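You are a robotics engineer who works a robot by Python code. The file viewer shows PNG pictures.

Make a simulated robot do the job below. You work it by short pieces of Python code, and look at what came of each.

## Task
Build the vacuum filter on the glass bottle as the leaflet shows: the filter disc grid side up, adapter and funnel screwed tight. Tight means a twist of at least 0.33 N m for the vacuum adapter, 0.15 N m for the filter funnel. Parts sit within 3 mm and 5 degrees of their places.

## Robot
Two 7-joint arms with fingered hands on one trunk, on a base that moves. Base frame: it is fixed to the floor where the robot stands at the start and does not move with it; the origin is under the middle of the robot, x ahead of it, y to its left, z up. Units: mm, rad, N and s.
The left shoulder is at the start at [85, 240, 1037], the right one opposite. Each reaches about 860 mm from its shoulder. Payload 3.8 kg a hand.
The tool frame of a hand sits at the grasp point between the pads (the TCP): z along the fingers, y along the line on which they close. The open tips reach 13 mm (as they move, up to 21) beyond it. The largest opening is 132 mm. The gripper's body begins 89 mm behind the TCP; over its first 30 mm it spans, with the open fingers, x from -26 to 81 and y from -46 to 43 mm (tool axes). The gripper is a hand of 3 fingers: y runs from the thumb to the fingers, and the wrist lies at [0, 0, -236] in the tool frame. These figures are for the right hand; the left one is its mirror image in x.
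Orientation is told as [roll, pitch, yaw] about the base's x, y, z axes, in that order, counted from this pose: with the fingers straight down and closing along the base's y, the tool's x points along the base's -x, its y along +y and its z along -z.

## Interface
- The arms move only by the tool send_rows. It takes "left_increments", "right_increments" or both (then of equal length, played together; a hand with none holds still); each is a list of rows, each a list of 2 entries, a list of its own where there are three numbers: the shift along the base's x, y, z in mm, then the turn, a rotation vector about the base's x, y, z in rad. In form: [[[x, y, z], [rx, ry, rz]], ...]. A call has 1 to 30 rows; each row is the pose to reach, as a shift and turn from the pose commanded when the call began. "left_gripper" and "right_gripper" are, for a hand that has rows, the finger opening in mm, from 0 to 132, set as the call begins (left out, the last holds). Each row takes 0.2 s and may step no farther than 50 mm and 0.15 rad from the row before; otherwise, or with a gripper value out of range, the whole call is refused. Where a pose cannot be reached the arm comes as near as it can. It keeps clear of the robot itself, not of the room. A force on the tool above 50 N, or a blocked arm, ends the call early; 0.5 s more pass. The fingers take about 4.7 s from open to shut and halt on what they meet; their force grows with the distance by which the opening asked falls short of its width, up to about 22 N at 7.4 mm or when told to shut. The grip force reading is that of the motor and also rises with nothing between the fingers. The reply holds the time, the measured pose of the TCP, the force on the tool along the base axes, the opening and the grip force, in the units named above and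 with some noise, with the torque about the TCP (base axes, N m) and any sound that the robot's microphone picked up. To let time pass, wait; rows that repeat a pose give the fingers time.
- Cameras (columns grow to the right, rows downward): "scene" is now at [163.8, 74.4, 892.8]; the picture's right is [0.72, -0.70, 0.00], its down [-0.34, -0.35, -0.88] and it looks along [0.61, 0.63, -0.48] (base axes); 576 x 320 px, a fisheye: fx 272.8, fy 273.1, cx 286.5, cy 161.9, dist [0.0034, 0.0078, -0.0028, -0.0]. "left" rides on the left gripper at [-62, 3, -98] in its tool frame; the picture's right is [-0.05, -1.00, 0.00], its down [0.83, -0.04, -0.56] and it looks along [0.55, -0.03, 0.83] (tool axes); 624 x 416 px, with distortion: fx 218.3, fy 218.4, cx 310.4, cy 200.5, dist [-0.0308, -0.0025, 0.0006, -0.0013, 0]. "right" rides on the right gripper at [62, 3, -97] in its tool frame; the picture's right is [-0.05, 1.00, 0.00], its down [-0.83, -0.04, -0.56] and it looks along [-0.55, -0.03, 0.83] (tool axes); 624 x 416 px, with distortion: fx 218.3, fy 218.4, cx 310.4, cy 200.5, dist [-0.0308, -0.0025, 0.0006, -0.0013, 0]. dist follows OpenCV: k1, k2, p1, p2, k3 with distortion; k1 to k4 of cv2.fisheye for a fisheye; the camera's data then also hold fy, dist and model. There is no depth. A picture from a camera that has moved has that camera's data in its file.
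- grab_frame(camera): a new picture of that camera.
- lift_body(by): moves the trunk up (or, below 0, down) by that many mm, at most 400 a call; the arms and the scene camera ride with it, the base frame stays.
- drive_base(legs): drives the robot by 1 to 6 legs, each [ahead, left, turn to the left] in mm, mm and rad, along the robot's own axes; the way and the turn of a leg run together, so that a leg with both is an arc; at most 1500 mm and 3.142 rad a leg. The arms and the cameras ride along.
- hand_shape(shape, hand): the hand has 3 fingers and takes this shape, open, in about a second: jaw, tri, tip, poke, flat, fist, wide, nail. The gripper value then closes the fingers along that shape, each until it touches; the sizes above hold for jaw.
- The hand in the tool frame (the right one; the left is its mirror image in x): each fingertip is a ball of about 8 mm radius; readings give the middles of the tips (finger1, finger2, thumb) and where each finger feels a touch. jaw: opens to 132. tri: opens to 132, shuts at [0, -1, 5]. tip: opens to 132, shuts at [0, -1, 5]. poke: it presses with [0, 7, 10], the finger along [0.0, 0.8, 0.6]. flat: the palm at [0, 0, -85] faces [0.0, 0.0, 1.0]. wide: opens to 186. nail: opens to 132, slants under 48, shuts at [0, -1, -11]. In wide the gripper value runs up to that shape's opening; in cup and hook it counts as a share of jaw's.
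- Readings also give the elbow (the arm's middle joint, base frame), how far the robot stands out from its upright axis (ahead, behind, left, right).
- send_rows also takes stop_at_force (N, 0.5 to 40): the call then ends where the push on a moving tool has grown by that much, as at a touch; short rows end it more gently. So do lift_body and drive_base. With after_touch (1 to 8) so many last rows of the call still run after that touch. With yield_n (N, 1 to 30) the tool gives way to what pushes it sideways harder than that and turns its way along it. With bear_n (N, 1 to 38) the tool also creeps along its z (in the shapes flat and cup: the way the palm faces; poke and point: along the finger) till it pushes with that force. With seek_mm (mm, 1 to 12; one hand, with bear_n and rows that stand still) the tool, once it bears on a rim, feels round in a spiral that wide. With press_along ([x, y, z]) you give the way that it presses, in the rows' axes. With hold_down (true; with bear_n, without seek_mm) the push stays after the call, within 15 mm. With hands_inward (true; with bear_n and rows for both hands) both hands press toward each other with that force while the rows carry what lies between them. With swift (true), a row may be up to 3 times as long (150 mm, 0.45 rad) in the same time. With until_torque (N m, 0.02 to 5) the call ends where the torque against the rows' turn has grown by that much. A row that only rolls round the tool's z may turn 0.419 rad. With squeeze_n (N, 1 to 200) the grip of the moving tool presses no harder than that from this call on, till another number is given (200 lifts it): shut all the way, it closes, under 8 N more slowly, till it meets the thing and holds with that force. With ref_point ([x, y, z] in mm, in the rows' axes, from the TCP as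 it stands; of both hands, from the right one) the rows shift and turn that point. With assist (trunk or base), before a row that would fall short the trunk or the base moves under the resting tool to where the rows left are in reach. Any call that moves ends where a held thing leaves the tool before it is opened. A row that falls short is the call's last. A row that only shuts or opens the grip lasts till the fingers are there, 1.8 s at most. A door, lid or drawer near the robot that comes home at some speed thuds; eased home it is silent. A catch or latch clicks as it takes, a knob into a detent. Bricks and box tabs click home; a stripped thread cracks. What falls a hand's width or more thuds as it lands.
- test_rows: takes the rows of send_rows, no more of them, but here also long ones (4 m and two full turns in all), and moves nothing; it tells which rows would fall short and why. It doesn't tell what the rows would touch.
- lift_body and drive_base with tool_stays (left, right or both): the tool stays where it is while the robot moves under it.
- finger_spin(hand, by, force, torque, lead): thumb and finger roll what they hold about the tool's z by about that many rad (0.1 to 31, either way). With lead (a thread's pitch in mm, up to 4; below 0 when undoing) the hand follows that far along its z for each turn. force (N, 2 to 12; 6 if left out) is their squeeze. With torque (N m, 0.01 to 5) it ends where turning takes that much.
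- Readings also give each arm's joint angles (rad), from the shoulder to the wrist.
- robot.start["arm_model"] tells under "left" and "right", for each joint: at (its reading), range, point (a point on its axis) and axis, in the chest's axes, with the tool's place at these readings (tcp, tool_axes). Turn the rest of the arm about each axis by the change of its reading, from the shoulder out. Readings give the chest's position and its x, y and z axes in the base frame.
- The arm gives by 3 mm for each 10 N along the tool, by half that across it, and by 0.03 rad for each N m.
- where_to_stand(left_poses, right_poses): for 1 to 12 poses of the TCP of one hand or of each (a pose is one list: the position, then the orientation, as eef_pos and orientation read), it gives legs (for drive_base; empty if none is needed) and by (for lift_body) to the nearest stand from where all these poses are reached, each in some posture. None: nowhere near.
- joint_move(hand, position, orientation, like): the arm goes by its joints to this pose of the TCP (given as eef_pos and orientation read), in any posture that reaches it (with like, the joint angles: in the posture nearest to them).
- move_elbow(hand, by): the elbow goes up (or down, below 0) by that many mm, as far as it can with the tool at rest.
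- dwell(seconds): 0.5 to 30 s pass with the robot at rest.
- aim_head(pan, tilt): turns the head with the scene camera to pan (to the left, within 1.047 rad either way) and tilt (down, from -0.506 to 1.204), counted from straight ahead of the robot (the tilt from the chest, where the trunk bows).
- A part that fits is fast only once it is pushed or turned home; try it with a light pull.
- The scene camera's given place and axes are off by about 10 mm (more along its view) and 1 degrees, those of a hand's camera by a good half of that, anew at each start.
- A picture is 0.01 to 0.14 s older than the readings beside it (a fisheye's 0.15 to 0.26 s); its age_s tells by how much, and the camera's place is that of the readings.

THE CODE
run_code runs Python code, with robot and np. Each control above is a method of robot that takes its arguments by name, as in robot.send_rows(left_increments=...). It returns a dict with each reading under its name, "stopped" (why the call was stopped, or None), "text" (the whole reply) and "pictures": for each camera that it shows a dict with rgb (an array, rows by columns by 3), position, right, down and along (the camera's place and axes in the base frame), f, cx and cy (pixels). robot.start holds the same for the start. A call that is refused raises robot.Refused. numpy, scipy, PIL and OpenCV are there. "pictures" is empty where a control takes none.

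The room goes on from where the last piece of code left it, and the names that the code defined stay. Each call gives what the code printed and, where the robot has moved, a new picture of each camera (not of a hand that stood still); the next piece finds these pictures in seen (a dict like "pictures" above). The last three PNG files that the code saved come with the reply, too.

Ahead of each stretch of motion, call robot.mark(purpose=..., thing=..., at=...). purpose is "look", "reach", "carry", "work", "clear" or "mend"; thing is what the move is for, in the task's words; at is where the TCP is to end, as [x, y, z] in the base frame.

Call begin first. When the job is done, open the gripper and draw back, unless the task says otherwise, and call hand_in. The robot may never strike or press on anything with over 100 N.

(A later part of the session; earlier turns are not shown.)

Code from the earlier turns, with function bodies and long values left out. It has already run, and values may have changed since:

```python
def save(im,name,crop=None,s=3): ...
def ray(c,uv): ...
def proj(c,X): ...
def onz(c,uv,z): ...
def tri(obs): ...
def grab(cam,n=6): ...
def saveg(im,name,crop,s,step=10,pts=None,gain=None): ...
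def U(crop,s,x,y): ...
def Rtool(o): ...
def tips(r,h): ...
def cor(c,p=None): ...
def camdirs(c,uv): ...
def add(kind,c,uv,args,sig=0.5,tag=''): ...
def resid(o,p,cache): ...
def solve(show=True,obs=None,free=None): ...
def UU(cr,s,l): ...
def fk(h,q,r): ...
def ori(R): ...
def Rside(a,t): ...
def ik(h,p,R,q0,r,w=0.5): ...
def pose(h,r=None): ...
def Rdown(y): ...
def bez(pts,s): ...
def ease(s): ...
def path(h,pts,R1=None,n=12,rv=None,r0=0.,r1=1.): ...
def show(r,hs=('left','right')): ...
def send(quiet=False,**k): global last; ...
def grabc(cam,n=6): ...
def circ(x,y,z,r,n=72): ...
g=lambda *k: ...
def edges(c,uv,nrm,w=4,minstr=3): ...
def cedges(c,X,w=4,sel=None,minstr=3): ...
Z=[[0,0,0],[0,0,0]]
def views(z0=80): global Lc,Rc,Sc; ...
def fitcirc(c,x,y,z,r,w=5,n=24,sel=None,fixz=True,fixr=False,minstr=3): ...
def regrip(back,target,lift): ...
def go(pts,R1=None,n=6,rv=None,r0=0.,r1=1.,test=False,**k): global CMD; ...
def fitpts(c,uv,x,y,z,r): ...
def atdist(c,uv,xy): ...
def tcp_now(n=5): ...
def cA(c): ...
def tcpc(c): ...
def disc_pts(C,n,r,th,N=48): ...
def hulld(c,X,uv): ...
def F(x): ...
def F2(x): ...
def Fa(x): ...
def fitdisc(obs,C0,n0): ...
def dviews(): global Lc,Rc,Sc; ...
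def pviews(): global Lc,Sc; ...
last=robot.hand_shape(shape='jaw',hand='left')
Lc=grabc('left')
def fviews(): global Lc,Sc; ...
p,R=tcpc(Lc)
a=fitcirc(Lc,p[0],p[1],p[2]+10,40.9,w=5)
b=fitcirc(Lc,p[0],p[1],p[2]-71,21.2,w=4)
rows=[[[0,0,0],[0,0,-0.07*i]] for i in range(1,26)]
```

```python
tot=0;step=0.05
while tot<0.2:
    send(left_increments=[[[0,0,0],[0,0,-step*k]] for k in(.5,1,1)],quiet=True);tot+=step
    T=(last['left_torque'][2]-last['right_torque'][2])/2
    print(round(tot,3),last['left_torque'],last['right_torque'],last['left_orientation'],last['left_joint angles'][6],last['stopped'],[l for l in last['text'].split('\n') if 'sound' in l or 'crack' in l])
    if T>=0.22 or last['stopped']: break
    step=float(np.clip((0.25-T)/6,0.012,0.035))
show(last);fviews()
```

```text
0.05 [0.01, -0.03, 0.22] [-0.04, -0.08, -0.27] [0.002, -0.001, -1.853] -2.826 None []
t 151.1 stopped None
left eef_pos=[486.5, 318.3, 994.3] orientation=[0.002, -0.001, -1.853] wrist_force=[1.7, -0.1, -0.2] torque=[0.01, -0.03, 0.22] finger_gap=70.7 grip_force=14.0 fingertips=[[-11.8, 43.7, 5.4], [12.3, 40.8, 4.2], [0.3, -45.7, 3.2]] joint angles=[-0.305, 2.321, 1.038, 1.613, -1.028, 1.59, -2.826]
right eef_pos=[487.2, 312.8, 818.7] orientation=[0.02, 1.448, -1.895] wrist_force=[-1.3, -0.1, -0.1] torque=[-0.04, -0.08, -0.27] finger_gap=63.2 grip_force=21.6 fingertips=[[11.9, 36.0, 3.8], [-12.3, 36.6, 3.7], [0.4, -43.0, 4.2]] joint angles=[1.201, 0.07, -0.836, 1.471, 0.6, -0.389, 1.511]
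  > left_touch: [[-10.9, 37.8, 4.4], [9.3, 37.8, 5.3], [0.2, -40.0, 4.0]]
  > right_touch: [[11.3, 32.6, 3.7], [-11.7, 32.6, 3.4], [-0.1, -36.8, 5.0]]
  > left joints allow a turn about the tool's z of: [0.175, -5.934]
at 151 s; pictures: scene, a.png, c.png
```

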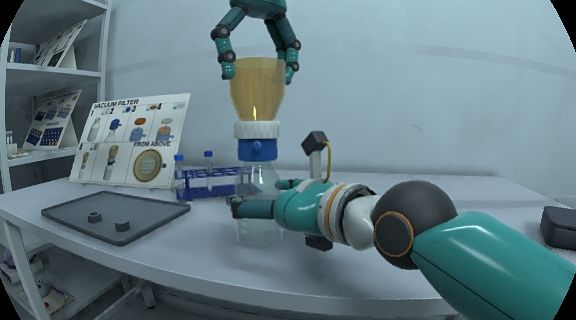

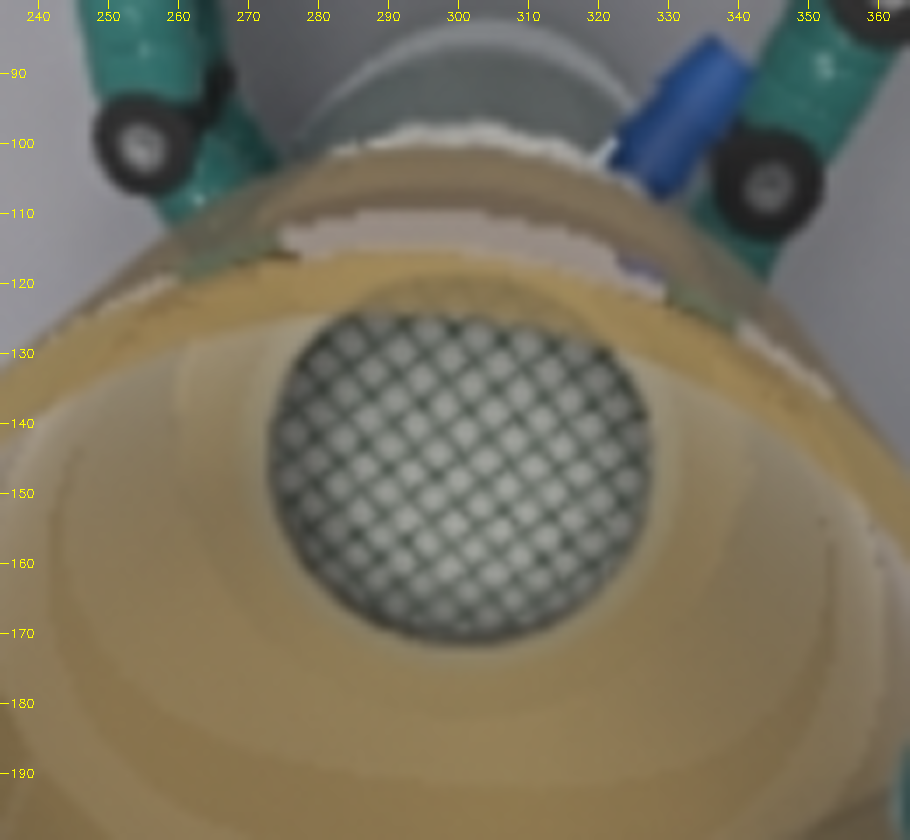

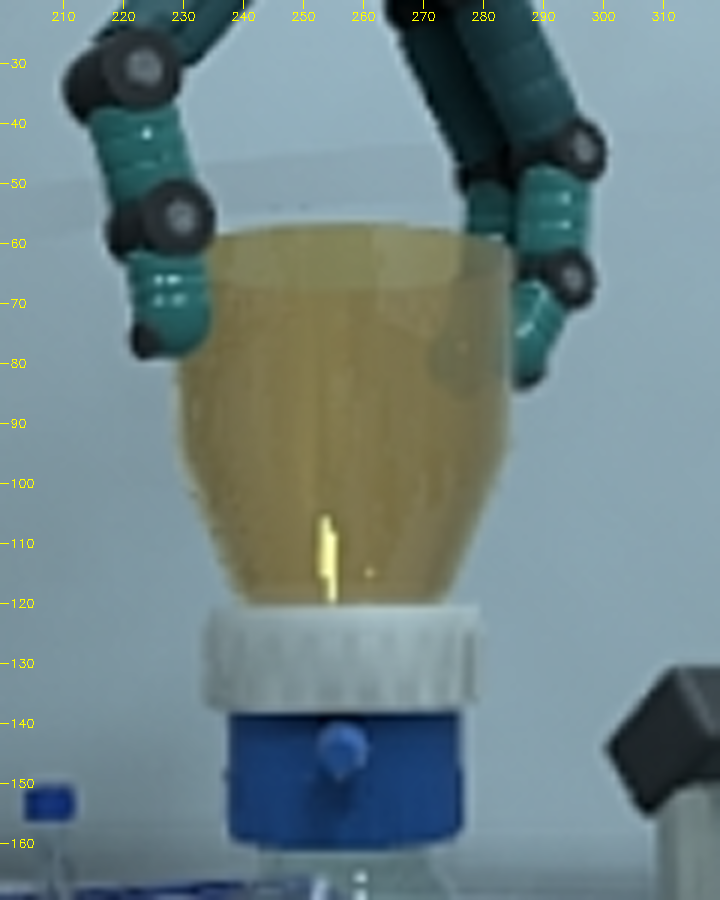

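```python
robot.mark(purpose='clear',thing='filter funnel and glass bottle',at=[430,430,1065])
send(left_increments=[Z],left_gripper=100,quiet=True)
send(left_increments=[[[0,0,z],[0,0,0]] for z in(5,13,22,31,39,46,52)],right_increments=[Z]*7,right_gripper=96)
pr,Rr=pose('right')
if last['right_finger_gap']>88:
    send(left_increments=path('left',[[480,330,1065],[430,430,1065]],n=9),right_increments=path('right',[pr-Rr[:,2]*70,pr-Rr[:,2]*130+[0,0,15]],n=9))
Sf,Lf,Rf=grabc('scene',10),grabc('left'),grabc('right')
saveg(Sf,'a.png',(190,45,330,260),5,20);saveg(Rf,'b.png',(200,0,430,230),4,20)
```

```text
t 154.5 stopped None
left eef_pos=[485.8, 318.2, 1045.8] orientation=[0.001, -0.002, -1.86] wrist_force=[0.2, -0.2, -0.4] torque=[-0.04, 0.0, -0.03] finger_gap=100.2 grip_force=0.0 fingertips=[[-12.4, 57.9, 6.0], [12.3, 57.7, 6.5], [-0.1, -59.1, 4.2]] joint angles=[-0.232, 2.361, 1.058, 1.497, -0.983, 1.714, -2.869]
right eef_pos=[487.1, 313.1, 818.6] orientation=[-0.008, 1.45, -1.919] wrist_force=[0.0, 0.3, -0.2] torque=[0.0, -0.01, 0.05] finger_gap=92.3 grip_force=0.1 fingertips=[[12.2, 55.7, 5.1], [-11.5, 55.3, 5.1], [-0.5, -56.9, 3.7]] joint angles=[1.206, 0.073, -0.841, 1.47, 0.613, -0.386, 1.511]
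  > left joints allow a turn about the tool's z of: [0.175, -5.934]
  > right joints allow a turn about the tool's z of: [1.571, -6.283]
t 156.8 stopped None
left eef_pos=[430.9, 429.2, 1065.5] orientation=[0.002, -0.002, -1.86] wrist_force=[0.5, 0.0, -0.5] torque=[0.0, -0.02, 0.0] finger_gap=100.2 grip_force=0.1 fingertips=[[-12.4, 57.9, 6.0], [12.3, 57.7, 6.5], [-0.1, -59.1, 4.2]] joint angles=[-0.185, 2.07, 1.166, 1.522, -1.147, 1.957, -3.018]
right eef_pos=[443.0, 192.4, 847.8] orientation=[-0.014, 1.448, -1.924] wrist_force=[-0.5, -0.4, -0.1] torque=[0.0, -0.01, -0.02] finger_gap=92.3 grip_force=0.1 fingertips=[[12.2, 55.7, 5.1], [-11.5, 55.3, 5.1], [-0.5, -56.9, 3.7]] joint angles=[0.997, 0.36, -0.757, 2.0, 0.618, -0.585, 1.576]
  > left joints allow a turn about the tool's z of: [0.0, -5.934]
  > right joints allow a turn about the tool's z of: [1.92, -6.283]
at 157 s; pictures: scene, right, left, a.png, b.png
```

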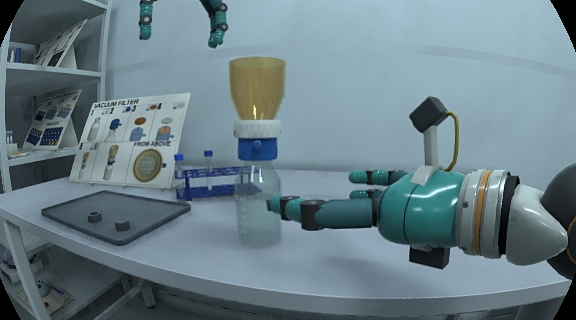

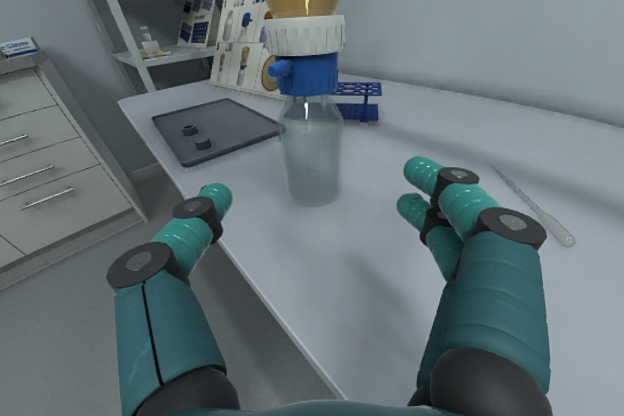

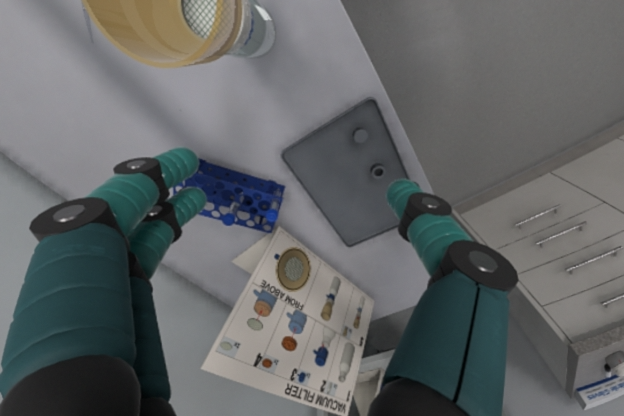

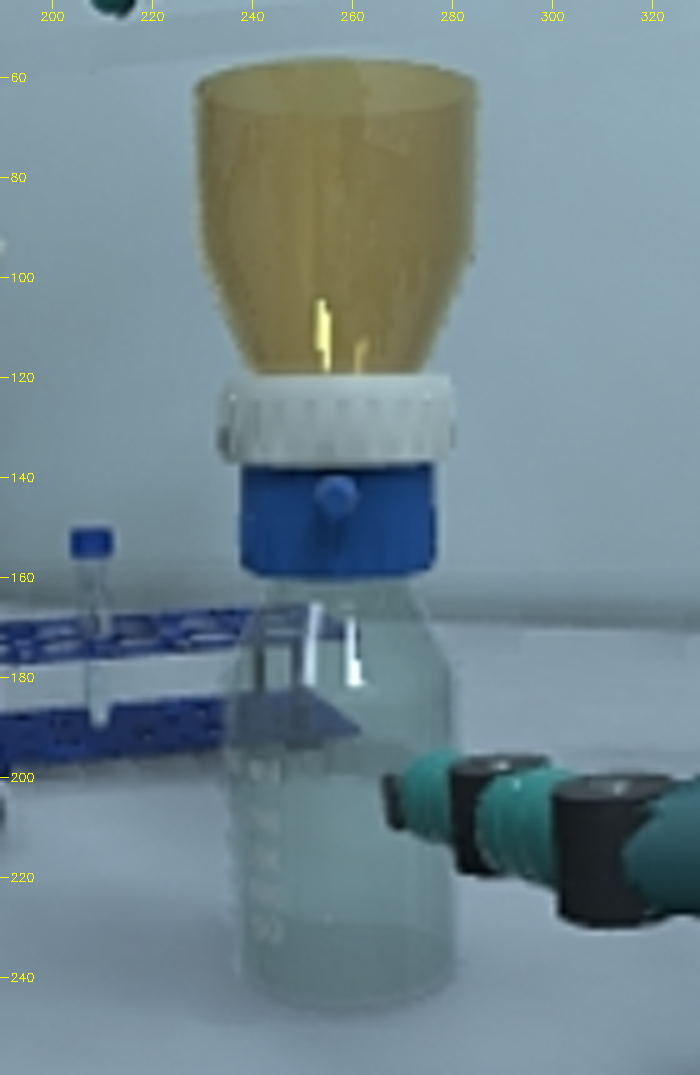

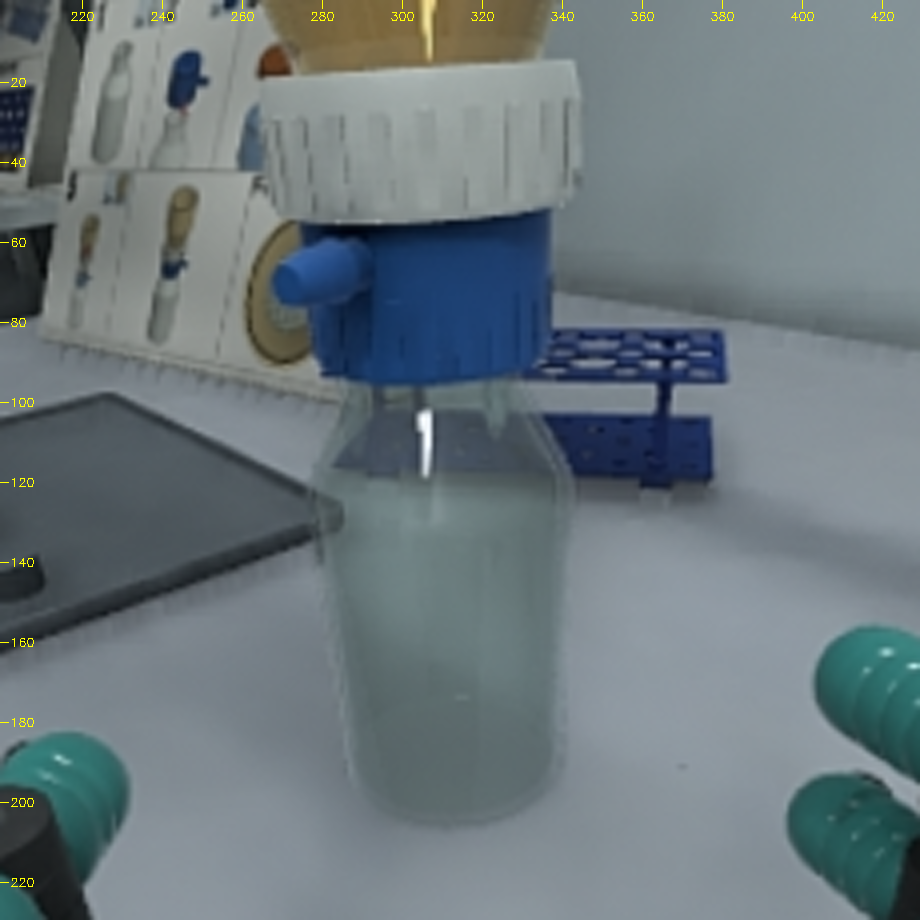

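Request:
hand_in()

```text
Handed in.
```

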